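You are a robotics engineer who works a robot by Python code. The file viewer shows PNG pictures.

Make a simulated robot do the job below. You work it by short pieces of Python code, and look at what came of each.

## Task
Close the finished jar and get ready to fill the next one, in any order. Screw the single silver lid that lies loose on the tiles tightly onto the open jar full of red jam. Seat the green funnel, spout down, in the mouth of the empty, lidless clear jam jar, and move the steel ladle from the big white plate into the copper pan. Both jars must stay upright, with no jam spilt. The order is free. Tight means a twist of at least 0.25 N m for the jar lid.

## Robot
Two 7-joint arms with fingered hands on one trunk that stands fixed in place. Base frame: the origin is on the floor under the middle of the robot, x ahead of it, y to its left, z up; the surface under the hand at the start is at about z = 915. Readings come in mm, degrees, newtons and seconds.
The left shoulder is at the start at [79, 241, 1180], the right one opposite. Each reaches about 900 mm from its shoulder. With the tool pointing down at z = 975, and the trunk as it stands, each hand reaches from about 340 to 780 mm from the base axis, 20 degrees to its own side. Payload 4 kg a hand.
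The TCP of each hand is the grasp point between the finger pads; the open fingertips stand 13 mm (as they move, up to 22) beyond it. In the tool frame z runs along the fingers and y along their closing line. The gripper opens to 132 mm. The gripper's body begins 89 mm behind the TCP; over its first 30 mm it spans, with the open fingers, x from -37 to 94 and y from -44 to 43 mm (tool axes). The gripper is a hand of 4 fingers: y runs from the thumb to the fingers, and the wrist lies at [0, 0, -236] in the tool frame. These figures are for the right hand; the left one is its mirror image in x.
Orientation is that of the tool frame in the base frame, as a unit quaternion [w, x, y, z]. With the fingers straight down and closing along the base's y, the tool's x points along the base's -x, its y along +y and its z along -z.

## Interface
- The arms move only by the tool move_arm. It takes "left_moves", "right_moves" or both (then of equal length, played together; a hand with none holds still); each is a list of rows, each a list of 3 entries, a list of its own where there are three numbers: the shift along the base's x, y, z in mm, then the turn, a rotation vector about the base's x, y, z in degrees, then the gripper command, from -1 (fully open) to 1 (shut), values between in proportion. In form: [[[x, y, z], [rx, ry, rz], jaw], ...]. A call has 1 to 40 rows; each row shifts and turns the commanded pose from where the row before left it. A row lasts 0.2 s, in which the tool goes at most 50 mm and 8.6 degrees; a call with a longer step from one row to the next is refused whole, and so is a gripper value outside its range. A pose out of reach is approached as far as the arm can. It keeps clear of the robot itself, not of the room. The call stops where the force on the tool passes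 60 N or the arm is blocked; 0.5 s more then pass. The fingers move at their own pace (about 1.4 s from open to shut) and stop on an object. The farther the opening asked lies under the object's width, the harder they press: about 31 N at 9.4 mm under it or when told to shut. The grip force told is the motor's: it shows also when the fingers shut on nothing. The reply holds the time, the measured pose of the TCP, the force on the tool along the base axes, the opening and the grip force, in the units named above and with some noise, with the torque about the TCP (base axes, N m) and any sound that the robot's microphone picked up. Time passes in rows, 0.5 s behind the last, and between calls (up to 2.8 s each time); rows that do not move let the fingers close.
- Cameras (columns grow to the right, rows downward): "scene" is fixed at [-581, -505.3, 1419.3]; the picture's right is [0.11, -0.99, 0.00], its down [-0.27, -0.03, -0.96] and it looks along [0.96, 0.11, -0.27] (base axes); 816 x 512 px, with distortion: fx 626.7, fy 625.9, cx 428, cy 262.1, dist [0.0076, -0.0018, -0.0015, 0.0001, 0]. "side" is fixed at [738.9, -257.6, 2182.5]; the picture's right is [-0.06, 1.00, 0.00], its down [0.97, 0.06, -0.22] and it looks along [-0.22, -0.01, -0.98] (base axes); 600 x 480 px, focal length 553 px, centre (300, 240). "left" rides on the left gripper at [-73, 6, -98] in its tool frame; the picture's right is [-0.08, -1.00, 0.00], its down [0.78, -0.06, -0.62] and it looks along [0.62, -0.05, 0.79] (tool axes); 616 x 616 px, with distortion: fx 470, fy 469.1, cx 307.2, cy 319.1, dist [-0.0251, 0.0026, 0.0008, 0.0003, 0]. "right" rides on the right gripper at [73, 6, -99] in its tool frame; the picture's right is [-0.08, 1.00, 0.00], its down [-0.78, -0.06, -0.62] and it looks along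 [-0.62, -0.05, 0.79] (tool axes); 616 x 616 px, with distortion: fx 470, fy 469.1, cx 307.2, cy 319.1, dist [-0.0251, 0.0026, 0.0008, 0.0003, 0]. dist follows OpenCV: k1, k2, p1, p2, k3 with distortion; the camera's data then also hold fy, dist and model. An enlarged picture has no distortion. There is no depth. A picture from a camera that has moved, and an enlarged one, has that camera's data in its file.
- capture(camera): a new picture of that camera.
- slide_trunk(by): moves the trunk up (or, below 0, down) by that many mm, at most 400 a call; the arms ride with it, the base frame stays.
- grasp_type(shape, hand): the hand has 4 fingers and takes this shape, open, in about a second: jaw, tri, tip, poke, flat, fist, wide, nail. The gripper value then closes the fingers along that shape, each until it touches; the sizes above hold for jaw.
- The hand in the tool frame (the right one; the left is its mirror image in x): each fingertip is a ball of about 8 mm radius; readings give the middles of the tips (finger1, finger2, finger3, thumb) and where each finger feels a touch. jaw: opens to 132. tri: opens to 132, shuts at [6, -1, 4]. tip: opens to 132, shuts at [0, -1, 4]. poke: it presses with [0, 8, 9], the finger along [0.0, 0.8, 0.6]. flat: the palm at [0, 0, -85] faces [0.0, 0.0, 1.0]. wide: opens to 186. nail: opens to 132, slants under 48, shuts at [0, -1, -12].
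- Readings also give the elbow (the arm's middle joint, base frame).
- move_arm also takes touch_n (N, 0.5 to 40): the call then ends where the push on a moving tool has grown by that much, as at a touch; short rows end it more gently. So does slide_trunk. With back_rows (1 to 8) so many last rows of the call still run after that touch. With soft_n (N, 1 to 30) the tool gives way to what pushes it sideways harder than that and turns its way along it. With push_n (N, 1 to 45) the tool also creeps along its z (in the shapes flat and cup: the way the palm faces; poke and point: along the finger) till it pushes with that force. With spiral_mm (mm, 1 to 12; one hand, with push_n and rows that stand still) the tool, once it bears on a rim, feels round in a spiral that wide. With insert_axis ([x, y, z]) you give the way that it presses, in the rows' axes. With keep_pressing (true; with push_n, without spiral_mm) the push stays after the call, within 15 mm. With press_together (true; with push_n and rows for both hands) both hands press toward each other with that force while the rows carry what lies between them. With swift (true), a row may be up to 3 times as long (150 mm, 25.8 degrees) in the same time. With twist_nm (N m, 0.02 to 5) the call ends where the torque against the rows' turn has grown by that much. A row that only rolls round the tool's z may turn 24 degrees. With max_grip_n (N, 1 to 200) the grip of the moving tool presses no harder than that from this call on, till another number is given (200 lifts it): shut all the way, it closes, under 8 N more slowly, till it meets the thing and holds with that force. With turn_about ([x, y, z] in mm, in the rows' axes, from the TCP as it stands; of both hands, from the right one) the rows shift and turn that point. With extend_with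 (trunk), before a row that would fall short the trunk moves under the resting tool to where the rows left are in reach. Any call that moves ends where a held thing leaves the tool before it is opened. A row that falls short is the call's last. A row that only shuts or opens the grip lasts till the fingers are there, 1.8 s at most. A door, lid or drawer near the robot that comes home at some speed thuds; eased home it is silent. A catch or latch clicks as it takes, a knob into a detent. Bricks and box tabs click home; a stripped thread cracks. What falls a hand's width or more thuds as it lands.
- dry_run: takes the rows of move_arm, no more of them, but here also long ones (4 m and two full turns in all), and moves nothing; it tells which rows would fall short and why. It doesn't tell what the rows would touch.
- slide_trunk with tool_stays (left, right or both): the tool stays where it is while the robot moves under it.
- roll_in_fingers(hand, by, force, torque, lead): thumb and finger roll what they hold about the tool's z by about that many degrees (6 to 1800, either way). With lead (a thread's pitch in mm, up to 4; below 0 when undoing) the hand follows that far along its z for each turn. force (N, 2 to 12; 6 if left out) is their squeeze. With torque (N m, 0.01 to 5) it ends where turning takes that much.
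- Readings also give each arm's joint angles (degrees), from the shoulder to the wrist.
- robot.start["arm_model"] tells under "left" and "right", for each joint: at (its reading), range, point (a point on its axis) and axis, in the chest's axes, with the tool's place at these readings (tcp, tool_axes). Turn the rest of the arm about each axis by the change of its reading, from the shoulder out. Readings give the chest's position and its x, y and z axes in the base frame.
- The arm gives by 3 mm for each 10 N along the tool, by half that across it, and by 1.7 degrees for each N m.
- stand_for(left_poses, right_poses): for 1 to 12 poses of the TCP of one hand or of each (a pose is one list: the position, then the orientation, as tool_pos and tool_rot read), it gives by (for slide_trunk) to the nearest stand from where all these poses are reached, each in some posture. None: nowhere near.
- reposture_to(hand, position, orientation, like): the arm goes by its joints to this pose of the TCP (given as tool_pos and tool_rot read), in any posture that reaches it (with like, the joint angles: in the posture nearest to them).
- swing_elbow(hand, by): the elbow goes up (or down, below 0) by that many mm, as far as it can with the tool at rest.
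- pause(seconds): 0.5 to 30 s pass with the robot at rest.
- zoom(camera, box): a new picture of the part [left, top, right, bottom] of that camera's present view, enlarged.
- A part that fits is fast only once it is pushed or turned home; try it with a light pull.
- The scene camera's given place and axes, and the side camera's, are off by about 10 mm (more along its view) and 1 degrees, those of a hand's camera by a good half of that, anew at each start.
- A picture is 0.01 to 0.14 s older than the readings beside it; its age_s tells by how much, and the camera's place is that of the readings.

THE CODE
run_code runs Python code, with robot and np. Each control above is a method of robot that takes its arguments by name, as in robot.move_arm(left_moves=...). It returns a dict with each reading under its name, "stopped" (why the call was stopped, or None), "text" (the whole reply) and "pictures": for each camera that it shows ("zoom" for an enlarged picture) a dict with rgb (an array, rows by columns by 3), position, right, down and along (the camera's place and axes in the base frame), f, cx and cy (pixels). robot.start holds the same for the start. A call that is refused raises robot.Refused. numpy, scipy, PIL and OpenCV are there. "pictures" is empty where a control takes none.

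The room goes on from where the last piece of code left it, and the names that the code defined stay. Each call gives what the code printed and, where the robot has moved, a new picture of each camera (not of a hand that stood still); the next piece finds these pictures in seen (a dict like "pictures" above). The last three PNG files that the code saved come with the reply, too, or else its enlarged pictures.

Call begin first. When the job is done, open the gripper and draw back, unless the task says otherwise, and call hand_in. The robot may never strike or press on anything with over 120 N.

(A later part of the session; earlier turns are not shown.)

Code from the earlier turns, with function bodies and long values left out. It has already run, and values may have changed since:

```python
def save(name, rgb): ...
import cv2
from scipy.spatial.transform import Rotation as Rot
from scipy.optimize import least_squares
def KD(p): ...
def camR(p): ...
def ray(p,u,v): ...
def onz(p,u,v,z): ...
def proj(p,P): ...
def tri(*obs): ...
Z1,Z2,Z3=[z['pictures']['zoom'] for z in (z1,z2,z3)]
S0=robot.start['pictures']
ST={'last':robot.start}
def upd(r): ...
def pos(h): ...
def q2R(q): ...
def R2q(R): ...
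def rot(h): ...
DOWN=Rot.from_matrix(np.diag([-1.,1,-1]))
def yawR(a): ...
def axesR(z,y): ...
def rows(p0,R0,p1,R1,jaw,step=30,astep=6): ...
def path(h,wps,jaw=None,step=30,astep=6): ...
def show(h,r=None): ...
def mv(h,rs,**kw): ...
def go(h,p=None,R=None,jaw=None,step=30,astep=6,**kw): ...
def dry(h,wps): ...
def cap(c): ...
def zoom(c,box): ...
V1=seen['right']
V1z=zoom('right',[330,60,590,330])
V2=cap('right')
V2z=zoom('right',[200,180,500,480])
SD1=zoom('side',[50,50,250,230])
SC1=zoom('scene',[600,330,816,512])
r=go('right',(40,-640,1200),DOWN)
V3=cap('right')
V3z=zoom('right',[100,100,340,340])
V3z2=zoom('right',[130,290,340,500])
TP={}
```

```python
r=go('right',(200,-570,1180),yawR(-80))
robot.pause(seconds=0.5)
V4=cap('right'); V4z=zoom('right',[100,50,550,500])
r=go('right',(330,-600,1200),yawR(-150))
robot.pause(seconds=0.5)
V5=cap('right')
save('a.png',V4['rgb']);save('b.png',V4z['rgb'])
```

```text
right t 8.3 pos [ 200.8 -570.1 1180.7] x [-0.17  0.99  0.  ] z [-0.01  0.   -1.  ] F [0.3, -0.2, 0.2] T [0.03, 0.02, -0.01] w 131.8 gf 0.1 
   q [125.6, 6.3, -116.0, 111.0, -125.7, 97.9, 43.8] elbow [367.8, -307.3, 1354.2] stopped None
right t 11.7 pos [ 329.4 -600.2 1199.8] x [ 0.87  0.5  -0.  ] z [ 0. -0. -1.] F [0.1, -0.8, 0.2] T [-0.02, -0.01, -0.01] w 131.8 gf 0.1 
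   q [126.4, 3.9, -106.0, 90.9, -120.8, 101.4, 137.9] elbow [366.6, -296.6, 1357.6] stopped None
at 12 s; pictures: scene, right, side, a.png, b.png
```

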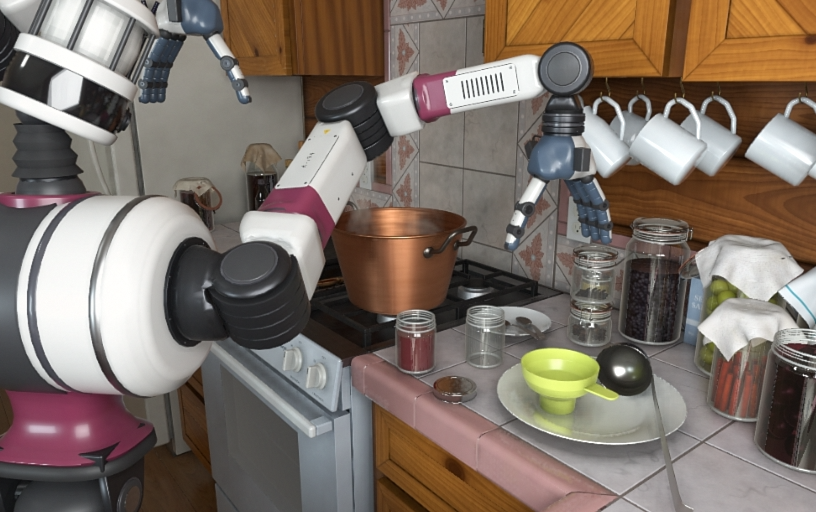

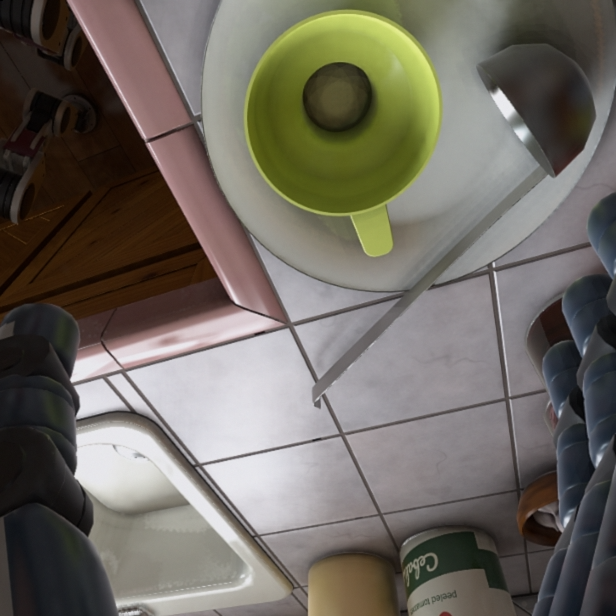

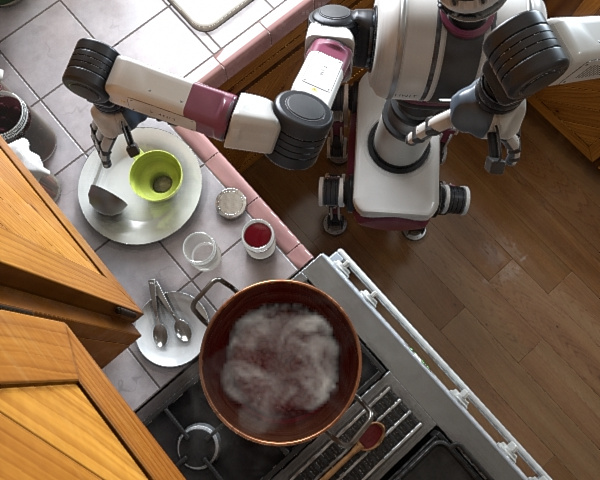

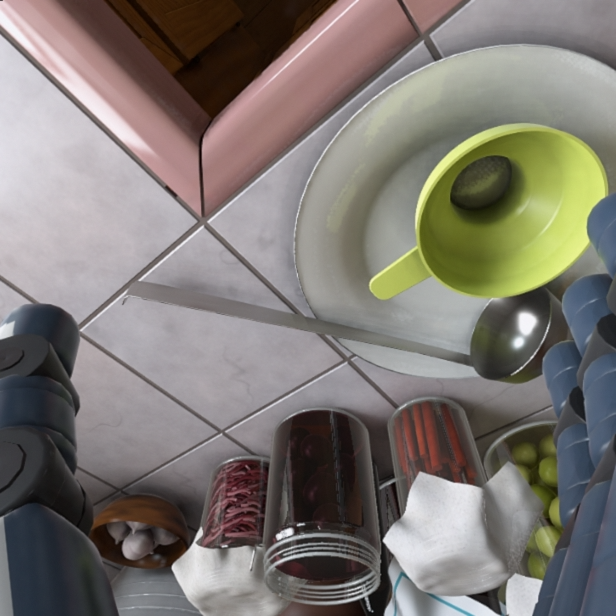

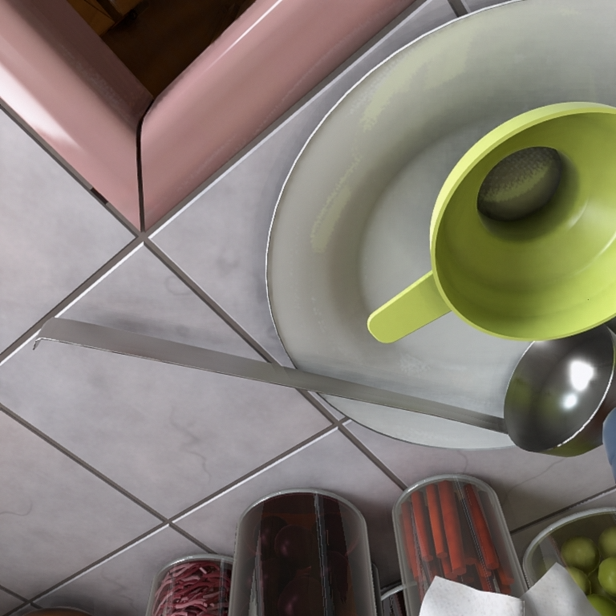

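```python
CORR={'right':np.zeros(6),'left':np.zeros(6),'scene':np.zeros(6),'side':np.zeros(6)}
def fix(p,cam,c=None):
    c=CORR[cam] if c is None else c
    R=camR(p); q=dict(p)
    q['position']=np.array(p['position'])+R.T@c[:3]
    R2=Rot.from_rotvec(np.radians(c[3:])).as_matrix()@R
    q['right'],q['down'],q['along']=R2
    return q
V0=S0['right']
H='right'
OBS={
'A':[(V2,H,330,60),(V3z,H,441,228),(V4z,H,142,237),(V5,H,289,324),(SD1,'side',304,141),(SC1,'scene',163,467)],
'B':[(V2,H,189,235),(V3z,H,138,585),(V3z2,H,67,113),(V4z,H,338,424),(V5,H,492,267),(SD1,'side',128,276),(SC1,'scene',393,312)],
'C':[(V2z,H,92,508),(V1,H,125,301),(V3z2,H,250,573),(V0,H,102,214),(SC1,'scene',246,78)],
'D':[(V3,H,57,18),(SD1,'side',183,5),(V4,H,78,330),(V5,H,343,434)],
'E':[(SD1,'side',5,133),(V4z,H,168,522),(V5,H,507,398),(SC1,'scene',797,499)],
'F':[(V2z,H,597,96),(V4,H,425,35),(V5,H,195,121),(SD1,'side',444,303),(Z1,'scene',299,322)],
'G':[(V1z,H,367,253),(Z3,H,367,203),(Z1,'scene',119,217)],
't1':[(V2z,H,353,205),(V3z2,H,551,263),(V4z,H,432,271),(V5,H,351,215),(V1,H,196,57),(SD1,'side',285,274),(SC1,'scene',62,165)],
't2':[(V2z,H,310,243),(V3z2,H,501,304),(V4z,H,450,312),(V5,H,386,207),(V1,H,175,84),(SD1,'side',260,294)],
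}
PLANE=set('ABCDEFG')
def bundle(OBS,verbose=True):
    names=list(OBS); cams=['right','scene','side','left']
    X0=np.array([tri(*[(p,u,v) for p,c,u,v in OBS[n]])[0] for n in names])
    def res(x,det=False):
        C={c:x[6*i:6*i+6] for i,c in enumerate(cams)}; z0=x[24]; X=x[25:].reshape(-1,3); out=[];D={}
        for n,P in zip(names,X):
            for p,c,u,v in OBS[n]:
                e=(proj(fix(p,c,C[c]),P)[0]-[u,v]); dist=np.linalg.norm(P-p['position'])
                mm=e*dist/p['f']; sig=np.hypot(1.0*dist/p['f'],0.5)
                out+=list(mm/sig); D.setdefault(n,[]).append(round(float(np.linalg.norm(mm)),1))
            if n in PLANE: out.append((P[2]-z0)/0.3)
        for c in cams:
            s=np.array([4,4,4,.5,.5,.5]) if c in('right','left') else np.array([8,8,14,.8,.8,.8])
            out+=list(C[c]/s)
        out.append((z0-915)/3)
        return D if det else np.array(out)
    s=least_squares(res,np.r_[np.zeros(24),915,X0.ravel()],loss='soft_l1')
    for i,c in enumerate(cams): CORR[c]=s.x[6*i:6*i+6]
    X=s.x[25:].reshape(-1,3); D=res(s.x,True)
    if verbose:
        print(CORR,'z0',s.x[24])
        for n,P in zip(names,X): print(n,P,D[n])
    return dict(zip(names,X))
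PTS=bundle(OBS)
```

```text
{'right': array([-3.86, -5.4 , -2.39,  0.12, -0.04,  0.36]), 'left': array([-0., -0.,  0.,  0.,  0., -0.]), 'scene': array([ -0.89,  -0.77, -12.19,   0.16,  -0.25,   0.33]), 'side': array([ 8.99,  3.02,  4.37, -0.62,  0.66,  0.6 ])} z0 916.221947956888
A [ 116.13 -677.97  916.21] [1.2, 0.5, 1.7, 1.4, 2.2, 0.6]
B [ 261.37 -822.27  916.21] [0.4, 0.8, 0.1, 1.9, 2.8, 3.0, 1.1]
C [ 556.19 -813.07  916.28] [2.5, 1.4, 0.3, 2.4, 0.4]
D [ -17.71 -812.24  916.13] [1.2, 1.2, 2.0, 1.2]
E [ 126.79 -956.25  916.21] [2.3, 0.9, 0.5, 0.5]
F [ 269.03 -526.99  916.24] [3.5, 2.7, 0.3, 0.9, 0.1]
G [ 412.89 -382.76  916.28] [1.0, 1.3, 0.6]
t1 [ 279.15 -649.43  985.07] [1.2, 0.1, 2.1, 4.8, 1.1, 3.8, 2.4]
t2 [ 296.12 -668.89  988.09] [0.9, 2.5, 2.8, 3.7, 0.7, 2.2]
at 12 s; pictures: none, as the robot has not moved
```

```python
def draw(p,pts=(),lines=(),name='o.png',scale=1):
    im=np.ascontiguousarray(p['rgb']).astype(np.uint8).copy()
    if scale!=1: im=cv2.resize(im,None,fx=scale,fy=scale,interpolation=cv2.INTER_CUBIC)
    f=lambda P:(np.clip(((proj(p,P)+0.5)*scale-0.5),-1e4,1e4)*16).astype(np.int32)
    for P in pts:
        u=f(P)[0]; cv2.circle(im,(int(u[0]),int(u[1])),40,(255,0,0),1,cv2.LINE_AA,4)
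    for i,L in enumerate(lines):
        cv2.polylines(im,[f(L)],False,[(0,255,0),(255,0,255),(0,255,255),(255,255,0)][i%4],1,cv2.LINE_AA,4)
    if name: save(name,im)
    return im
def circ(c,r,n=(0,0,1),N=60):
    n=np.array(n,float);n/=np.linalg.norm(n);a=np.cross(n,[0.3,0.9,0.1]);a/=np.linalg.norm(a);b=np.cross(n,a)
    t=np.linspace(0,2*np.pi,N+1)[:,None]
    return np.array(c)+r*(np.cos(t)*a+np.sin(t)*b)
def tips(h): return pos(h)+rot(h).apply(np.array(ST['last'][h+'_fingertips']))
upd(robot.pause(seconds=0.5))
V5b=cap('right')
p=fix(V5b,'right')
draw(p,tips('right'),[circ(t,8,t-p['position']) for t in tips('right')]+[circ(t,8,t-V5b['position'])+ (p['position']-V5b['position']) for t in tips('right')[:0]],'a.png',1.5)
F=lambda p:fix(p,'right')
print('hook tip top',tri((F(V3z),165,71),(F(V4z),34,349),(fix(SC1,'scene'),368,503)))
print('bend top',tri((F(V3z),212,98),(F(V4z),44,337),(fix(SC1,'scene'),334,482)))
print('bend bot',tri((F(V3z),234,80),(F(V4z),55,318)))
print('junction top',tri((F(V3z2),241,408),(F(V4z),506,432),(fix(SC1,'scene'),255,125),(F(V2z),107,342)))
print('junction bot',tri((F(V3z2),251,385),(F(V4z),504,417)))
```

```text
hook tip top (array([  50.23, -744.99,  953.29]), [0.4, 0.8, 0.4])
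bend top (array([  58.35, -733.24,  955.68]), [0.5, 0.9, 0.9])
bend bot (array([  59.39, -731.87,  934.41]), [0.1, 0.1])
junction top (array([ 361.15, -768.92,  972.57]), [0.4, 1.5, 0.7, 1.0])
junction bot (array([ 362.74, -767.3 ,  959.  ]), [1.1, 1.1])
at 13 s; pictures: scene, side, a.png
```

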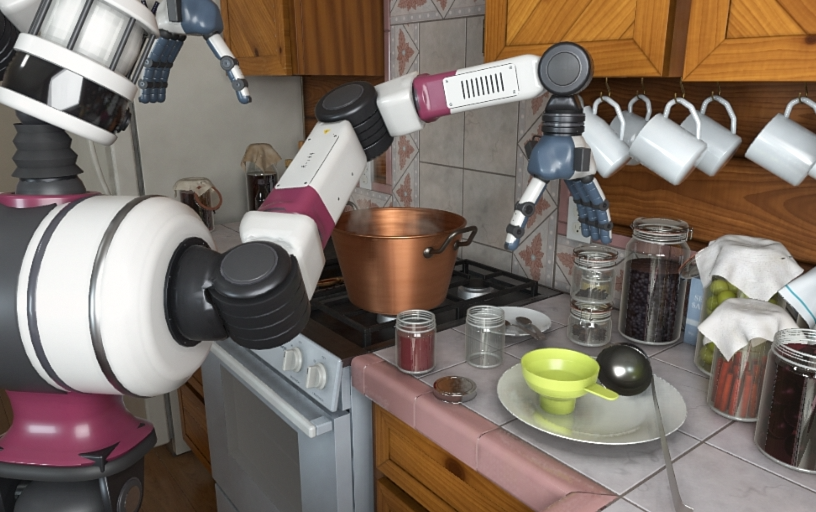

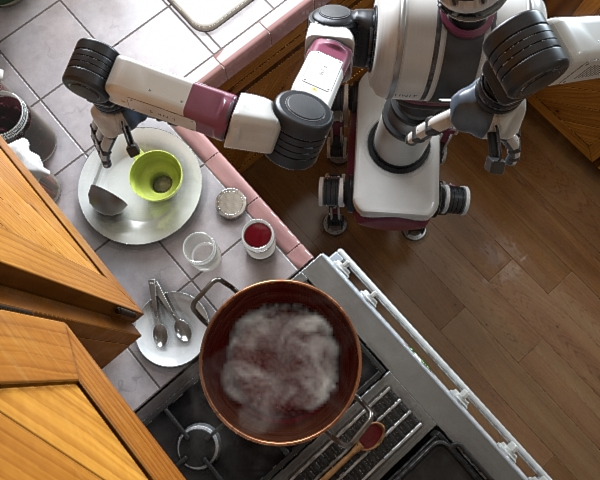

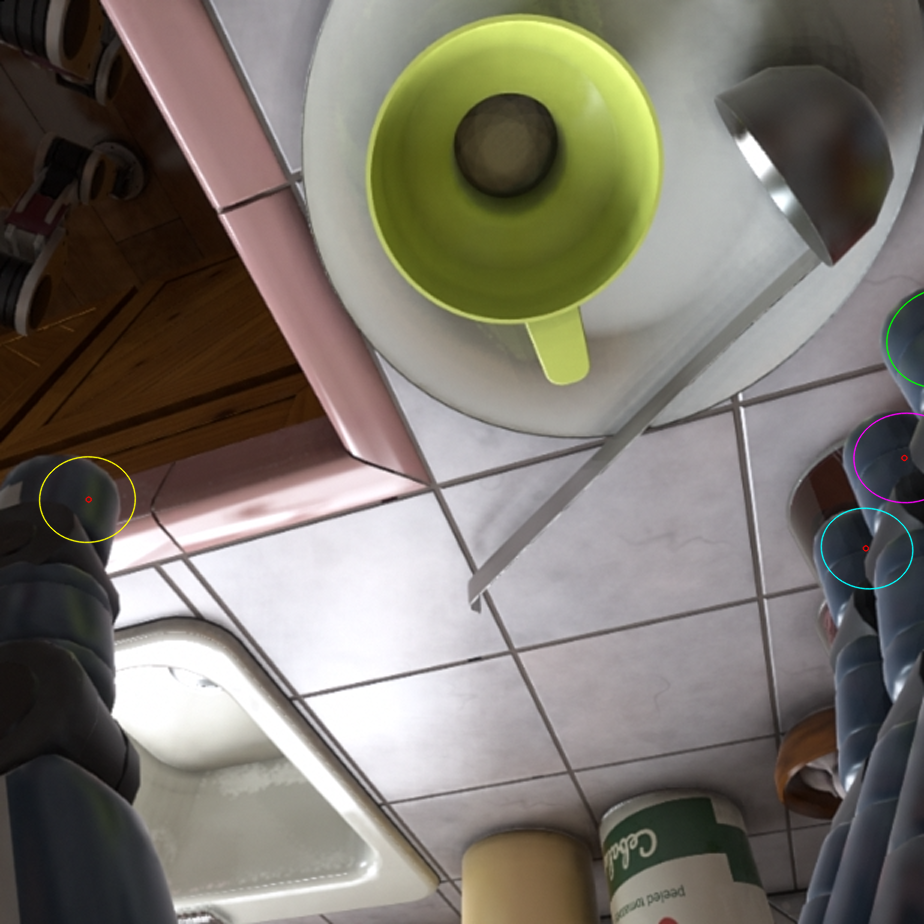

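```python
def look(h='right',box=None):
    upd(robot.pause(seconds=0.5))
    p=cap(h); p['tool']=(pos(h),rot(h)); return p
r=go('right',(430,-380,1170),yawR(-80))
W1=look()
r=go('right',(350,-430,1130),yawR(0))
W2=look()
r=go('right',(420,-520,1140),yawR(85))
W3=look()
save('a.png',W1['rgb']);save('b.png',W2['rgb'])
```

```text
right t 16.4 pos [ 426.5 -380.1 1169.8] x [-0.17  0.98  0.01] z [ 0.    0.01 -1.  ] F [0.2, 0.0, -0.4] T [0.02, 0.02, -0.01] w 131.8 gf 0.0 
   q [166.9, -16.3, -42.0, 107.6, -153.2, 70.3, 122.2] elbow [210.8, -162.4, 1485.9] stopped None
right t 20.2 pos [ 352.5 -430.2 1129.8] x [-1.   -0.01  0.  ] z [ 0. -0. -1.] F [0.3, 0.6, 0.3] T [-0.01, 0.03, -0.02] w 131.8 gf 0.0 
   q [165.5, -16.2, -53.7, 120.5, -150.3, 62.8, 24.3] elbow [214.3, -168.6, 1485.5] stopped None
right t 24.2 pos [ 419.4 -520.5 1141.1] x [-0.09 -1.   -0.  ] z [-0.  0. -1.] F [1.0, -0.3, -0.4] T [0.0, 0.0, -0.02] w 131.8 gf 0.0 
   q [148.7, -5.6, -64.4, 96.9, -142.5, 73.6, -65.5] elbow [297.7, -234.5, 1443.4] stopped None
at 25 s; pictures: scene, right, side, a.png, b.png
```

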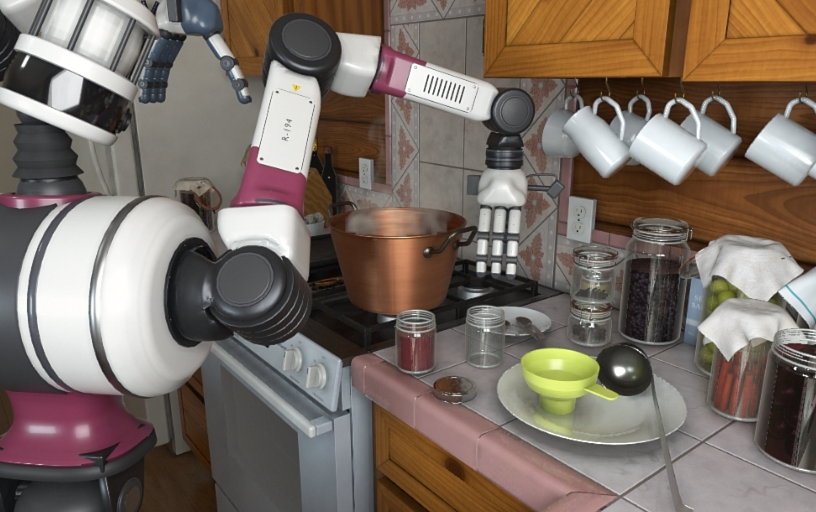

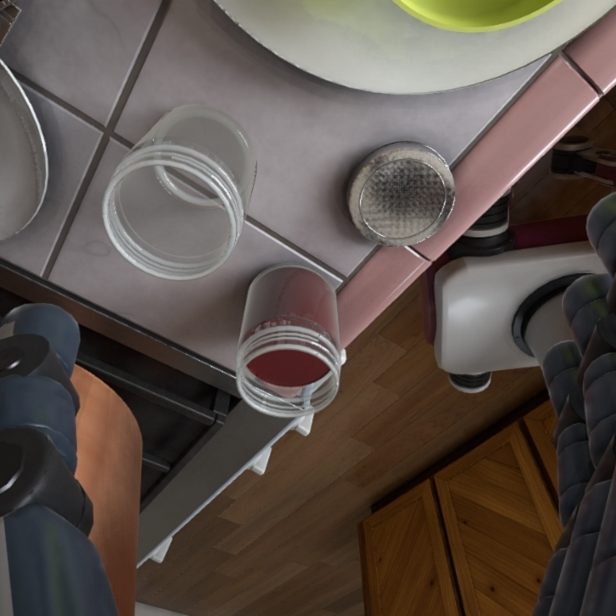

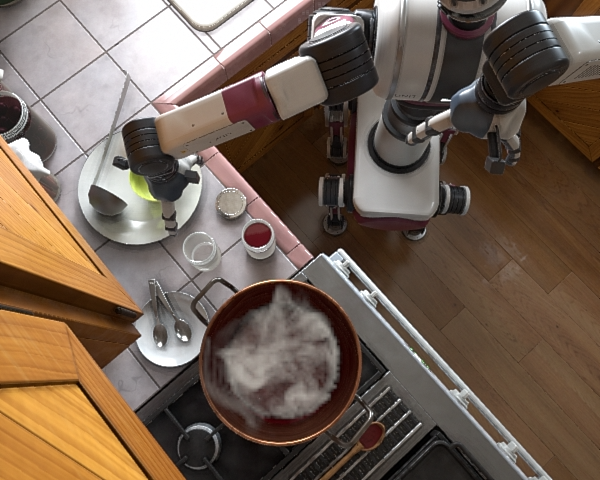

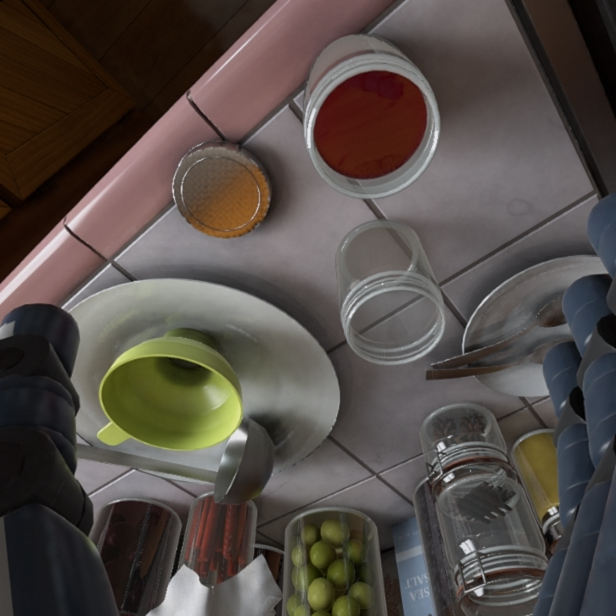

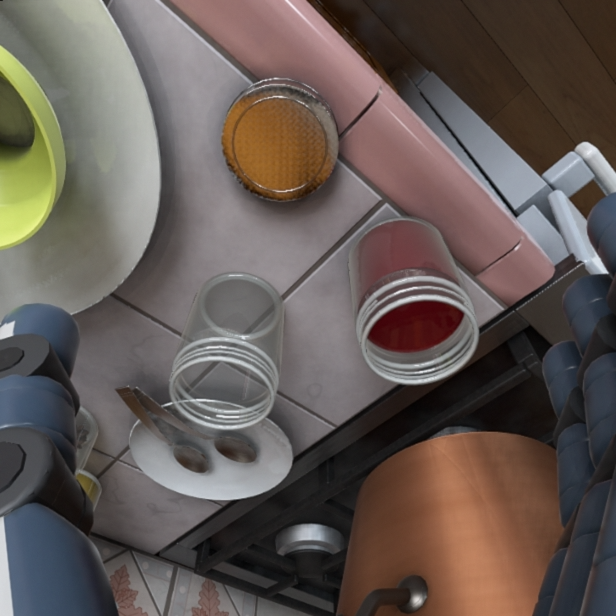

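```python
OBS['G']+=[(W2,H,384,201),(W3,H,347,280),(W1,H,289,103)]
OBS['I']=[(W3,H,108,131),(W1,H,437,287)]
OBS['J']=[(W3,H,557,50),(W1,H,109,261)]
OBS['F']+=OBS.pop('J')
OBS['C']+=[(W1,H,377,475)]
PLANE|={'I'}
PTS=bundle(OBS)
def crop(p,c,half,out=400,cam='right',lines=(),pts=()):
    q=fix(p,cam); uv=proj(q,c)[0]; s=q['f']/((np.array(c)-q['position'])@q['along']); hw=half*s
    sc_=out/(2*hw); M=np.array([[sc_,0,out/2-uv[0]*sc_],[0,sc_,out/2-uv[1]*sc_]])
    im=cv2.warpAffine(np.ascontiguousarray(p['rgb']).astype(np.uint8),M,(out,out),flags=cv2.INTER_CUBIC)
    f=lambda P:(np.clip(proj(q,P)*sc_+M[:,2],-1e4,1e4)*16).astype(np.int32)
    for i,L in enumerate(lines):
        for u in f(L)[::1]: cv2.circle(im,(int(u[0]),int(u[1])),16,[(0,255,0),(255,0,255),(0,255,255),(255,255,0)][i%4],-1,cv2.LINE_AA,4)
    for P in pts:
        u=f(P)[0]; cv2.circle(im,(int(u[0]),int(u[1])),40,(255,0,0),1,cv2.LINE_AA,4)
    return im
def sheet(ims,name,cols=3):
    while len(ims)%cols: ims=ims+[np.zeros_like(ims[0])]
    save(name,np.vstack([np.hstack(ims[i:i+cols]) for i in range(0,len(ims),cols)]))
def fitcirc(obs,x0):
    def res(x):
        out=[]
        for p,cam,uvs in obs:
            q=fix(p,cam); C=proj(q,circ(x[:3],x[3],N=720)); s=np.linalg.norm(x[:3]-q['position'])/q['f']
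            for uv in uvs:
                i=np.argmin(np.linalg.norm(C[:-1]-uv,axis=1)); t=C[i+1]-C[i]; t/=np.linalg.norm(t); d=np.array(uv)-C[i]
                out.append((t[0]*d[1]-t[1]*d[0])*s)
        return np.array(out)
    s=least_squares(res,np.array(x0,float),diff_step=1e-4); print('rms',np.sqrt(np.mean(s.fun**2)).round(2)); return s.x
JAM=fitcirc([(W1,H,[(306,125),(438,125),(374,197),(372,60)]),(W2,H,[(361,338),(477,338),(420,384),(415,294)]),(W3,H,[(238,378),(338,378),(288,417),(288,342)])],[466,-372,1016,34]);print(JAM)
EMP=fitcirc([(W1,H,[(345,325),(444,322),(394,364),(392,286)]),(W2,H,[(171,393),(276,395),(222,428),(224,357)]),(W3,H,[(104,215),(234,222),(172,278),(166,160)])],[503,-497,1016,34]);print(EMP)
LID=fitcirc([(W1,H,[(184,192),(260,192),(222,229),(221,156)]),(W2,H,[(233,145),(326,145),(280,191),(278,97)]),(W3,H,[(360,202),(445,200),(402,240),(403,161)])],[370,-450,930,27]);print(LID)
for nm,C,hs in (('a',JAM,50),('b',EMP,50),('c',LID,50)):
    L=[circ(C[:3],C[3],N=40)]+([circ(C[:3]-[0,0,C[2]-916],36,N=40)] )
    sheet([crop(p,C[:3],hs,lines=L) for p in (W1,W2,W3,V1z,Z3)]+[crop(Z1,C[:3],hs,cam='scene',lines=L)],nm+'.png')
```

```text
{'right': array([-1.81, -4.94, -1.58,  0.11,  0.22,  0.41]), 'left': array([ 0.,  0., -0., -0., -0., -0.]), 'scene': array([-1.85,  0.67, -8.78,  0.08, -0.38,  0.35]), 'side': array([ 6.88,  3.36,  7.73, -0.66,  0.64,  0.53])} z0 917.1524429732069
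A [ 116.38 -677.85  917.14] [1.6, 0.4, 1.5, 1.5, 2.0, 0.5]
B [ 261.11 -822.01  917.15] [0.6, 0.7, 0.2, 2.0, 3.0, 3.1, 1.0]
C [ 556.11 -813.74  917.18] [2.1, 1.3, 0.2, 2.4, 0.4, 2.3]
D [ -17.31 -811.61  917.06] [1.2, 1.1, 1.6, 1.2]
E [ 126.64 -955.05  917.14] [2.7, 1.0, 1.1, 0.4]
F [ 268.78 -527.85  917.16] [3.8, 2.6, 0.4, 0.7, 0.3, 1.0, 1.6]
G [ 413.   -384.34  917.28] [1.4, 0.6, 0.6, 0.8, 1.2, 0.5]
t1 [ 279.48 -649.51  985.13] [1.2, 0.2, 1.7, 5.4, 1.5, 4.6, 2.0]
t2 [ 296.27 -668.84  988.76] [0.8, 2.7, 2.9, 4.0, 1.2, 2.2]
I [ 556.35 -526.57  917.12] [0.5, 0.7]
rms 1.04
[ 458.98 -373.73 1015.18   34.74]
rms 0.51
[ 497.58 -498.88 1016.16   34.05]
rms 0.99
[ 367.09 -451.57  930.95   29.17]
at 25 s; pictures: a.png, b.png, c.png
```

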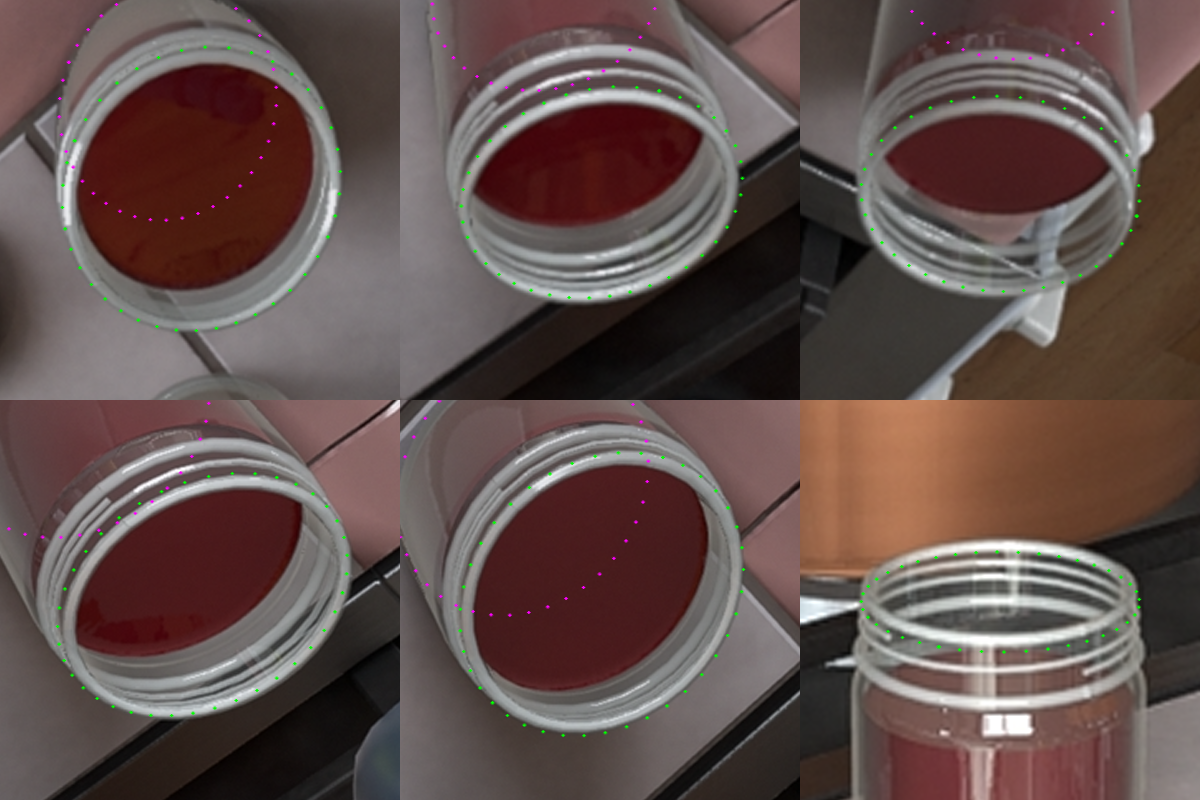

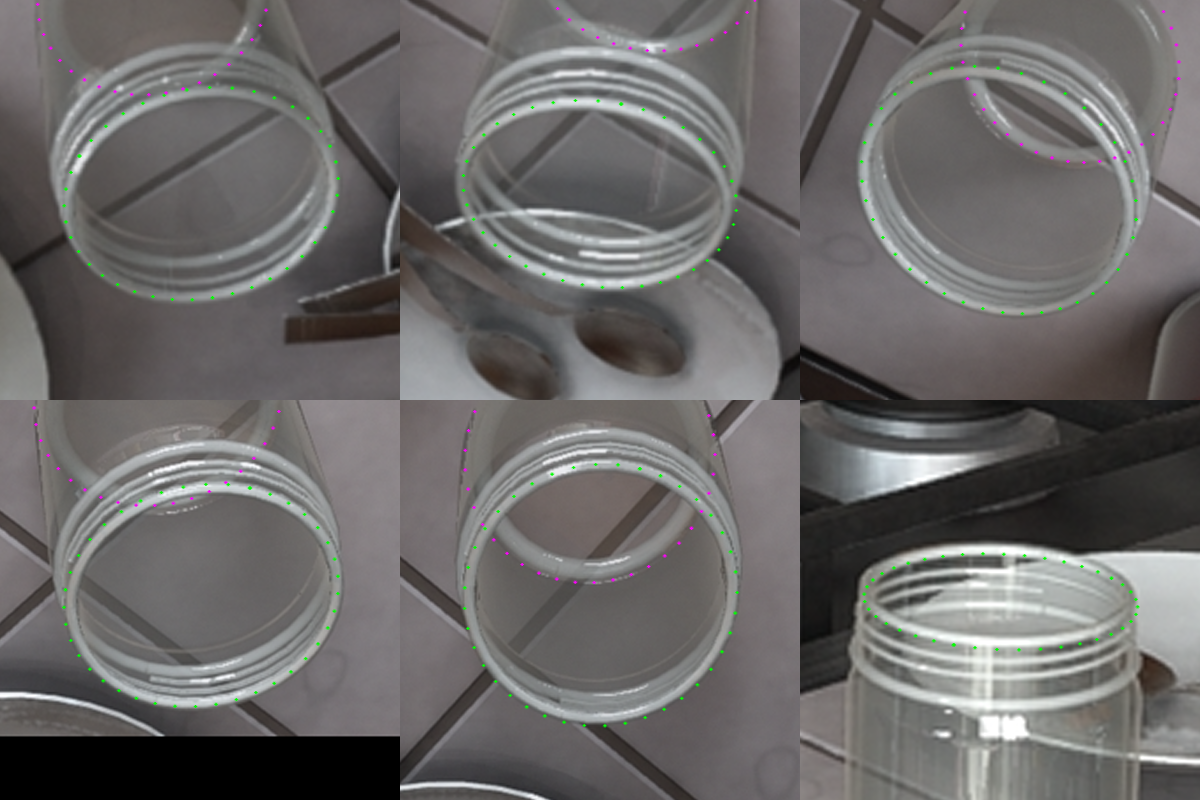

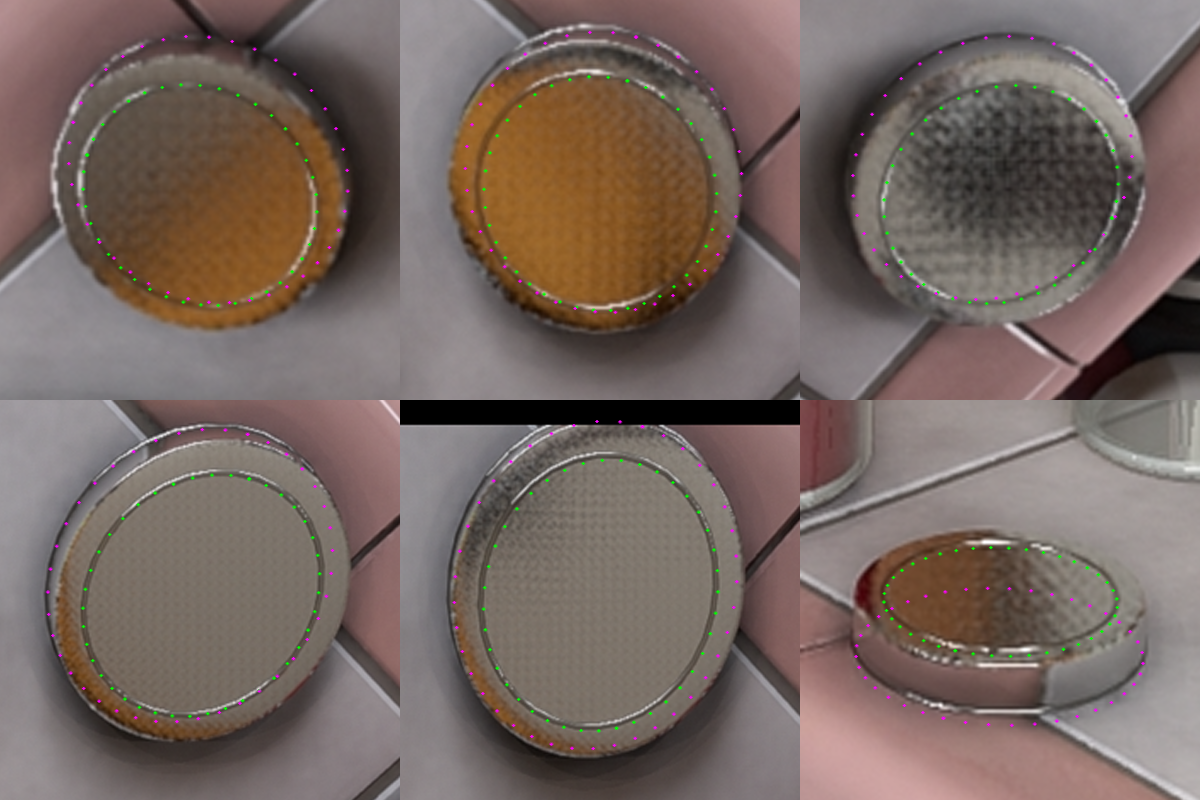

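```python
JW=lambda w:float(np.clip(1-2*w/132,-1,1))
def grip(h,w,n=1,**kw):
    r=mv(h,[[[0,0,0],[0,0,0],JW(w)]]*n,**kw); print('   tips',r[h+'_fingertips']); return r
r=go('right',(367,-452,1070),yawR(90))
for w in (100,73,60,92): r=grip('right',w,2)
W4=look()
print(r['text'])
```

```text
right t 26.1 pos [ 366.9 -451.7 1068.8] x [-0.   -1.    0.01] z [ 0.01 -0.01 -1.  ] F [0.6, 0.4, -0.2] T [0.02, -0.01, 0.0] w 131.8 gf 0.0 
   q [152.4, -14.4, -57.9, 121.4, -136.6, 58.1, -76.9] elbow [279.6, -182.1, 1449.2] stopped None
right t 27.6 pos [ 366.8 -451.6 1068.7] x [-0.   -1.    0.01] z [ 0.01 -0.01 -1.  ] F [0.2, 0.2, -0.5] T [0.0, 0.01, 0.0] w 96.2 gf 0.1 
   q [152.4, -14.4, -57.9, 121.4, -136.6, 58.1, -76.9] elbow [279.6, -182.1, 1449.2] stopped None
   tips [[22.6, 56.7, 5.2], [0.0, 57.7, 4.6], [-23.3, 57.0, 4.8], [0.4, -58.2, 4.0]]
right t 29.4 pos [ 366.8 -451.6 1068.7] x [-0.   -1.    0.01] z [ 0.01 -0.01 -1.  ] F [0.1, 0.5, 0.2] T [-0.01, 0.01, 0.01] w 71.6 gf 0.0 
   q [152.4, -14.4, -57.9, 121.4, -136.6, 58.1, -76.9] elbow [279.6, -182.1, 1449.2] stopped None
   tips [[22.9, 43.8, 5.0], [0.0, 43.5, 5.0], [-22.9, 43.9, 5.0], [0.5, -45.4, 3.2]]
right t 30.4 pos [ 366.9 -451.6 1068.7] x [-0.   -1.    0.01] z [ 0.01 -0.01 -1.  ] F [-0.3, 0.4, 0.3] T [-0.01, 0.02, -0.01] w 52.9 gf 0.0 
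   q [152.4, -14.4, -57.9, 121.4, -136.6, 58.1, -76.9] elbow [279.6, -182.1, 1449.2] stopped None
   tips [[23.3, 35.6, 4.6], [0.1, 35.8, 4.9], [-23.1, 35.2, 5.1], [0.3, -33.5, 2.9]]
right t 35.9 pos [ 366.8 -451.6 1068.7] x [-0.   -1.    0.01] z [ 0.01 -0.01 -1.  ] F [-0.1, 0.3, -0.4] T [-0.01, -0.02, 0.04] w 87.1 gf 0.0 
   q [152.4, -14.4, -57.9, 121.4, -136.6, 58.1, -76.9] elbow [279.6, -182.1, 1449.2] stopped None
   tips [[23.5, 54.0, 4.3], [-0.6, 54.5, 4.7], [-23.7, 53.8, 5.5], [0.5, -54.7, 3.4]]
t: 35.9
left_tool_pos: [388.9, -38.3, 1395.9]
left_tool_rot: [0.001, -0.001, 1.0, -0.001]
left_contact_force: [0.7, 0.6, 0.6]
left_mean force: [-0.09, -0.13, 0.04]
left_torque: [0.02, -0.02, 0.03]
left_grip_width: 132.2
left_finger_force: 0.0
left_shape: jaw
left_fingertips: [[-23.5, 73.5, 4.7], [-0.9, 73.6, 4.5], [22.7, 74.4, 5.4], [0.2, -77.0, 4.5]]
left_joint angles: [156.7, -1.5, 80.5, 54.0, 147.7, 115.1, -25.9]
left_elbow: [252.7, 199.9, 1476.7]
right_tool_pos: [366.8, -451.6, 1068.7]
right_tool_rot: [0.0, -0.707, 0.708, -0.004]
right_contact_force: [-0.1, 0.3, -0.4]
right_mean force: [-0.15, -0.07, 0.11]
right_torque: [-0.01, -0.02, 0.04]
right_grip_width: 87.1
right_finger_force: 0.0
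right_shape: jaw
right_fingertips: [[23.5, 54.0, 4.3], [-0.6, 54.5, 4.7], [-23.7, 53.8, 5.5], [0.5, -54.7, 3.4]]
right_joint angles: [152.4, -14.4, -57.9, 121.4, -136.6, 58.1, -76.9]
right_elbow: [279.6, -182.1, 1449.2]
right joints allow a turn about the tool's z of: [20.0, -120.0]
trunk travel left (down, up): [-193.0, 158.0]
chest position: [58.6, -0.4, 1181.4]
chest axes: [[0.9939, 0.0, -0.1105], [0.0, 1.0, 0.0], [0.1105, 0.0, 0.9939]]
at 36 s; pictures: scene, right, side
```

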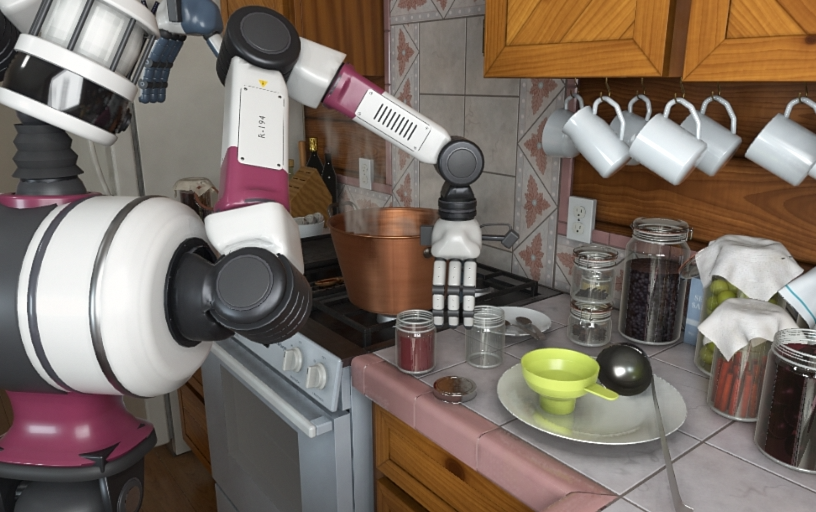

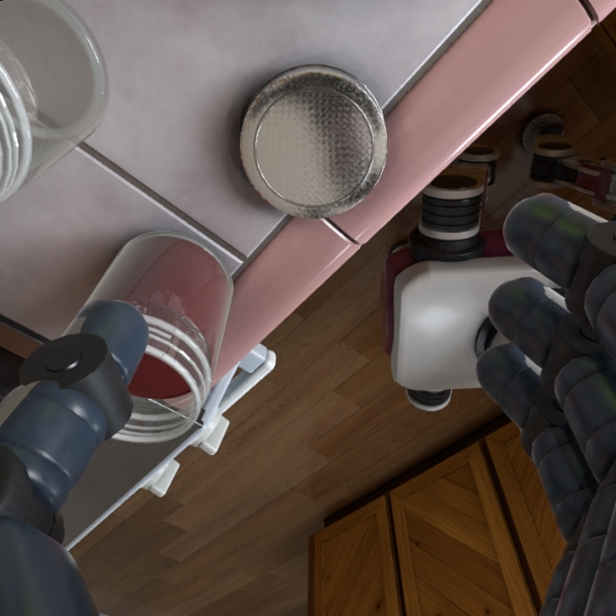

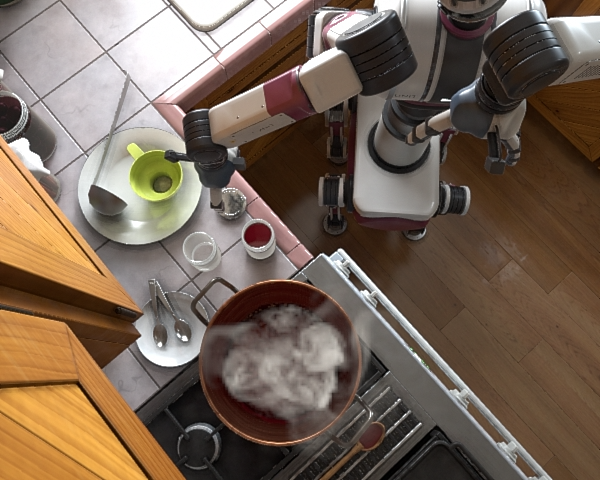

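```python
def sideR(az,tilt=0):
    a=np.radians(az);t=np.radians(tilt)
    return axesR([np.cos(a)*np.cos(t),np.sin(a)*np.cos(t),-np.sin(t)],[-np.sin(a),np.cos(a),0])
RL=sideR(-52,4); print(RL.as_matrix())
zL=RL.as_matrix()[:,2]; PJ=np.array([459,-374,961.])
r=dry('left',[((420,30,1250),DOWN),((440,-100,1080),RL)])
r=dry('left',[((420,30,1250),DOWN),((440,-100,1080),RL),(PJ-150*zL,RL)])
print(robot.stand_for(left_poses=[list(PJ)+R2q(RL),list(PJ-150*zL)+R2q(RL)],right_poses=[[459,-374,1020]+R2q(yawR(90)),[459,-374,1020]+R2q(yawR(-90))])['text'])
r=dry('right',[(None,yawR(0)),(None,yawR(-90))])
```

```text
[[-0.04  0.79  0.61]
 [ 0.05  0.62 -0.79]
 [-1.    0.   -0.07]]
left hand would fall short: row 4 (row 4: joint 4 at its end (1 is at the shoulder); short by 58.0 mm and 26.0 degrees; another posture of the arm reaches the last pose; with extend_with the robot looks for a place from which the rows are in reach)
left fingertips at the last pose, as now bent (base frame): [[501.0, -60.0, 1103.0], [500.0, -58.0, 1080.0], [499.0, -57.0, 1057.0], [382.0, -150.0, 1080.0]]
left hand would fall short: row 4 (row 4: joint 4 at its end (1 is at the shoulder); short by 58.0 mm and 26.0 degrees; another posture of the arm reaches the last pose; with extend_with the robot looks for a place from which the rows are in reach)
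left fingertips at the last pose, as now bent (base frame): [[428.0, -216.0, 995.0], [427.0, -215.0, 972.0], [426.0, -213.0, 949.0], [308.0, -306.0, 972.0]]
by: None
every row is in reach
right fingertips at the last pose, as now bent (base frame): [[421.0, -428.0, 1064.0], [421.0, -451.0, 1064.0], [421.0, -474.0, 1064.0], [312.0, -452.0, 1066.0]]
at 36 s; pictures: scene, side
```

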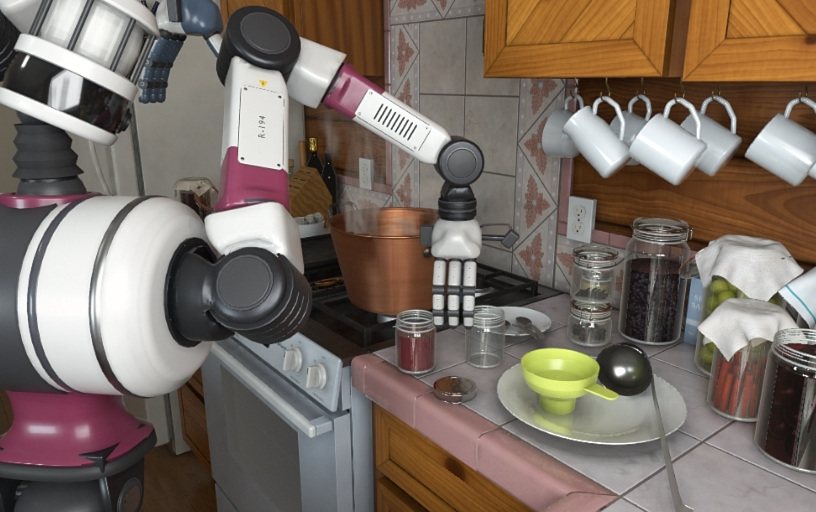

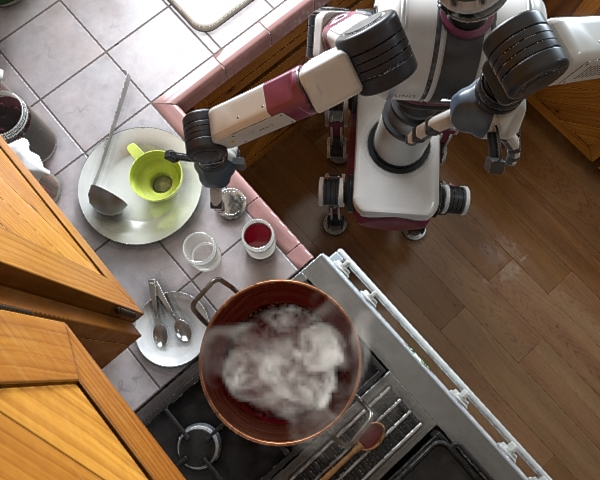

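```python
AM=robot.start['arm_model']
def chest(): 
    r=ST['last']; return np.array(r['chest position']),np.array(r['chest axes']).T
def fk(h,q,allp=False,ch=None):
    m=AM[h]; R=np.eye(3); t=np.zeros(3); P=[]
    for a,pt,q0,qi in zip(m['axis'],m['point'],m['at'],q):
        a=np.array(a)/np.linalg.norm(a); pt=np.array(pt); P.append(R@pt+t)
        Ri=Rot.from_rotvec(a*np.radians(qi-q0)).as_matrix()
        t=t+R@(pt-Ri@pt); R=R@Ri
    c,C=ch or chest()
    p=C@(R@np.array(m['tcp'])+t)+c; Rt=C@R@np.array(m['tool_axes']).T
    if allp: return p,Rt,np.array([C@x+c for x in P])
    return p,Rt
for h in ('left','right'):
    p,R=fk(h,ST['last'][h+'_joint angles']); print(h,p-pos(h),np.degrees((Rot.from_matrix(R)*rot(h).inv()).magnitude()))
def ik(h,p,R,q0,ch=None,w=0.02):
    lo,hi=np.array(AM[h]['range']).T
    def res(q):
        pp,RR=fk(h,q,ch=ch); return np.r_[pp-p,np.degrees((Rot.from_matrix(RR)*R.inv()).as_rotvec())*3,w*(q-q0)]
    s=least_squares(res,np.clip(q0,lo+1,hi-1),bounds=(lo,hi)); return s.x,np.linalg.norm(s.fun[:6])
for q0 in ([60,10,-60,60,0,0,0],[60,10,60,60,0,0,0],[90,0,90,60,90,20,0],[90,0,90,60,-90,20,0],[40,0,40,80,0,0,90]):
    q,e=ik('left',PJ,RL,np.array(q0,float)); print(q,round(e,1),fk('left',q,True)[2][[3,5]].ravel())
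for az in (-40,-52,-65,-80):
  for tilt in (4,20):
    R=sideR(az,tilt); z=R.as_matrix()[:,2]
    print(az,tilt,robot.stand_for(left_poses=[list(PJ)+R2q(R)])['text'],robot.stand_for(left_poses=[list(PJ-100*z)+R2q(R)])['text'])
print(robot.stand_for(right_poses=[[459,-374,1020]+R2q(yawR(90)),[459,-374,1020]+R2q(yawR(-90))])['text'])
```

```text
left [-1.29 -1.12  0.25] 0.10754489124694616
right [ 0.28 -0.24 -0.44] 0.055651630277274794
[ 90.17 -23.    59.29  84.67 -16.26  60.29  30.83] 0.0 [ 380.73   82.6  1130.79  313.85 -188.2   977.5 ]
[ 63.65 -14.22  82.87  84.68 -27.37  49.29  -1.83] 0.0 [ 350.13  127.17 1000.26  313.83 -188.21  977.54]
[ 78.99 -17.92  69.12  84.68 -21.81  56.18  16.88] 0.0 [ 378.57  108.1  1074.01  313.83 -188.22  977.56]
[ 61.24 -13.98  85.04  84.67 -28.01  48.12  -4.79] 0.0 [ 343.43  128.44  989.71  313.83 -188.22  977.51]
[ 90.17 -23.    59.29  84.67 -16.27  60.29  30.84] 0.0 [ 380.73   82.6  1130.8   313.86 -188.19  977.5 ]
-40 4 by: None by: 0.0
-40 20 by: None by: 100.0
-52 4 by: None by: 0.0
-52 20 by: None by: 0.0
-65 4 by: 0.0 by: 0.0
-65 20 by: 0.0 by: 0.0
-80 4 by: -100.0 by: 0.0
-80 20 by: -100.0 by: 0.0
by: 0.0
at 36 s; pictures: scene, side
```

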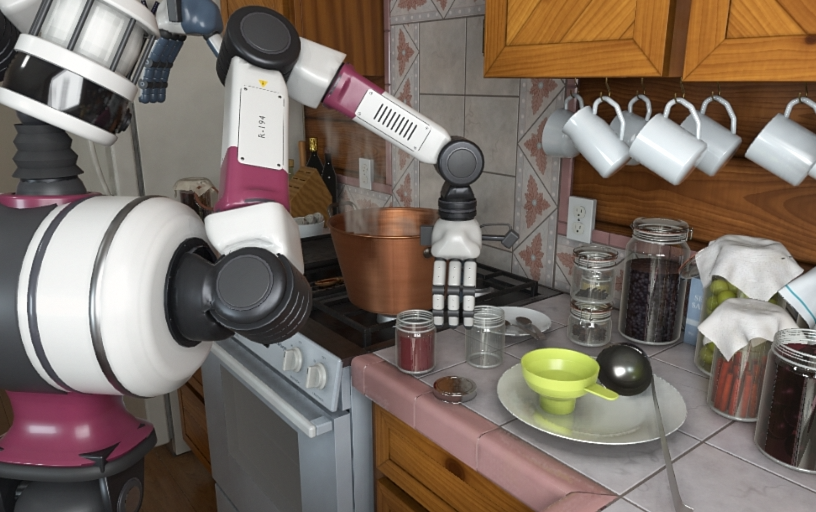

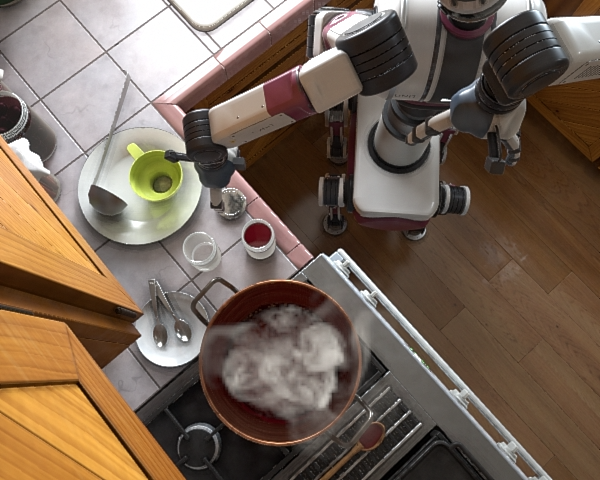

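```python
RL=sideR(-66,6); zL=RL.as_matrix()[:,2]
PW=np.array([420,-130,1060.])
qW,e=ik('left',PW,RL,np.array([65,0,70,90,-25,50,0.])); print(qW,e)
q0=np.array(ST['last']['left_joint angles'])
for s in np.linspace(0,1,9):
    p,R,P=fk('left',q0+(qW-q0)*s,True); print(round(s,2),p,R[:,2],'elbow',P[3],'wrist',P[5])
SC2=zoom('scene',[230,280,470,430]); SD2=zoom('side',[230,190,400,326])
```

```text
[ 87.28  31.61  78.5  135.73 -14.46  39.54   1.55] 0.008583570780559765
0.0 [ 387.61  -39.42 1396.15] [ 0. -0. -1.] elbow [ 252.2   201.77 1474.19] wrist [ 387.61  -38.84 1632.51]
0.12 [ 487.07  -12.72 1325.46] [ 0.19  0.09 -0.98] elbow [ 296.02  226.6  1446.03] wrist [ 442.16  -33.62 1556.57]
0.25 [ 570.12   10.49 1258.91] [ 0.39  0.15 -0.91] elbow [ 333.97  251.5  1410.14] wrist [ 477.46  -25.46 1473.36]
0.38 [ 631.19   17.84 1199.14] [ 0.59  0.14 -0.8 ] elbow [ 364.58  276.35 1367.9 ] wrist [ 492.62  -14.34 1387.91]
0.5 [ 663.08    3.11 1146.36] [ 0.74  0.01 -0.67] elbow [ 386.71  301.01 1320.95] wrist [ 488.14   -0.25 1305.27]
0.62 [ 658.31  -31.18 1101.69] [ 0.81 -0.2  -0.54] elbow [ 399.59  325.36 1271.17] wrist [ 465.78   16.76 1230.14]
0.75 [ 612.84  -74.5  1069.04] [ 0.78 -0.47 -0.41] elbow [ 402.9   349.26 1220.53] wrist [ 428.41   36.65 1166.5 ]
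0.88 [ 529.72 -112.02 1053.92] [ 0.63 -0.73 -0.27] elbow [ 396.73  372.6  1171.04] wrist [ 379.82   59.34 1117.41]
1.0 [ 420. -130. 1060.] [ 0.4  -0.91 -0.1 ] elbow [ 381.61  395.25 1124.62] wrist [ 324.37   84.72 1084.74]
at 36 s; pictures: 082_zoom.png, 083_zoom.png
```

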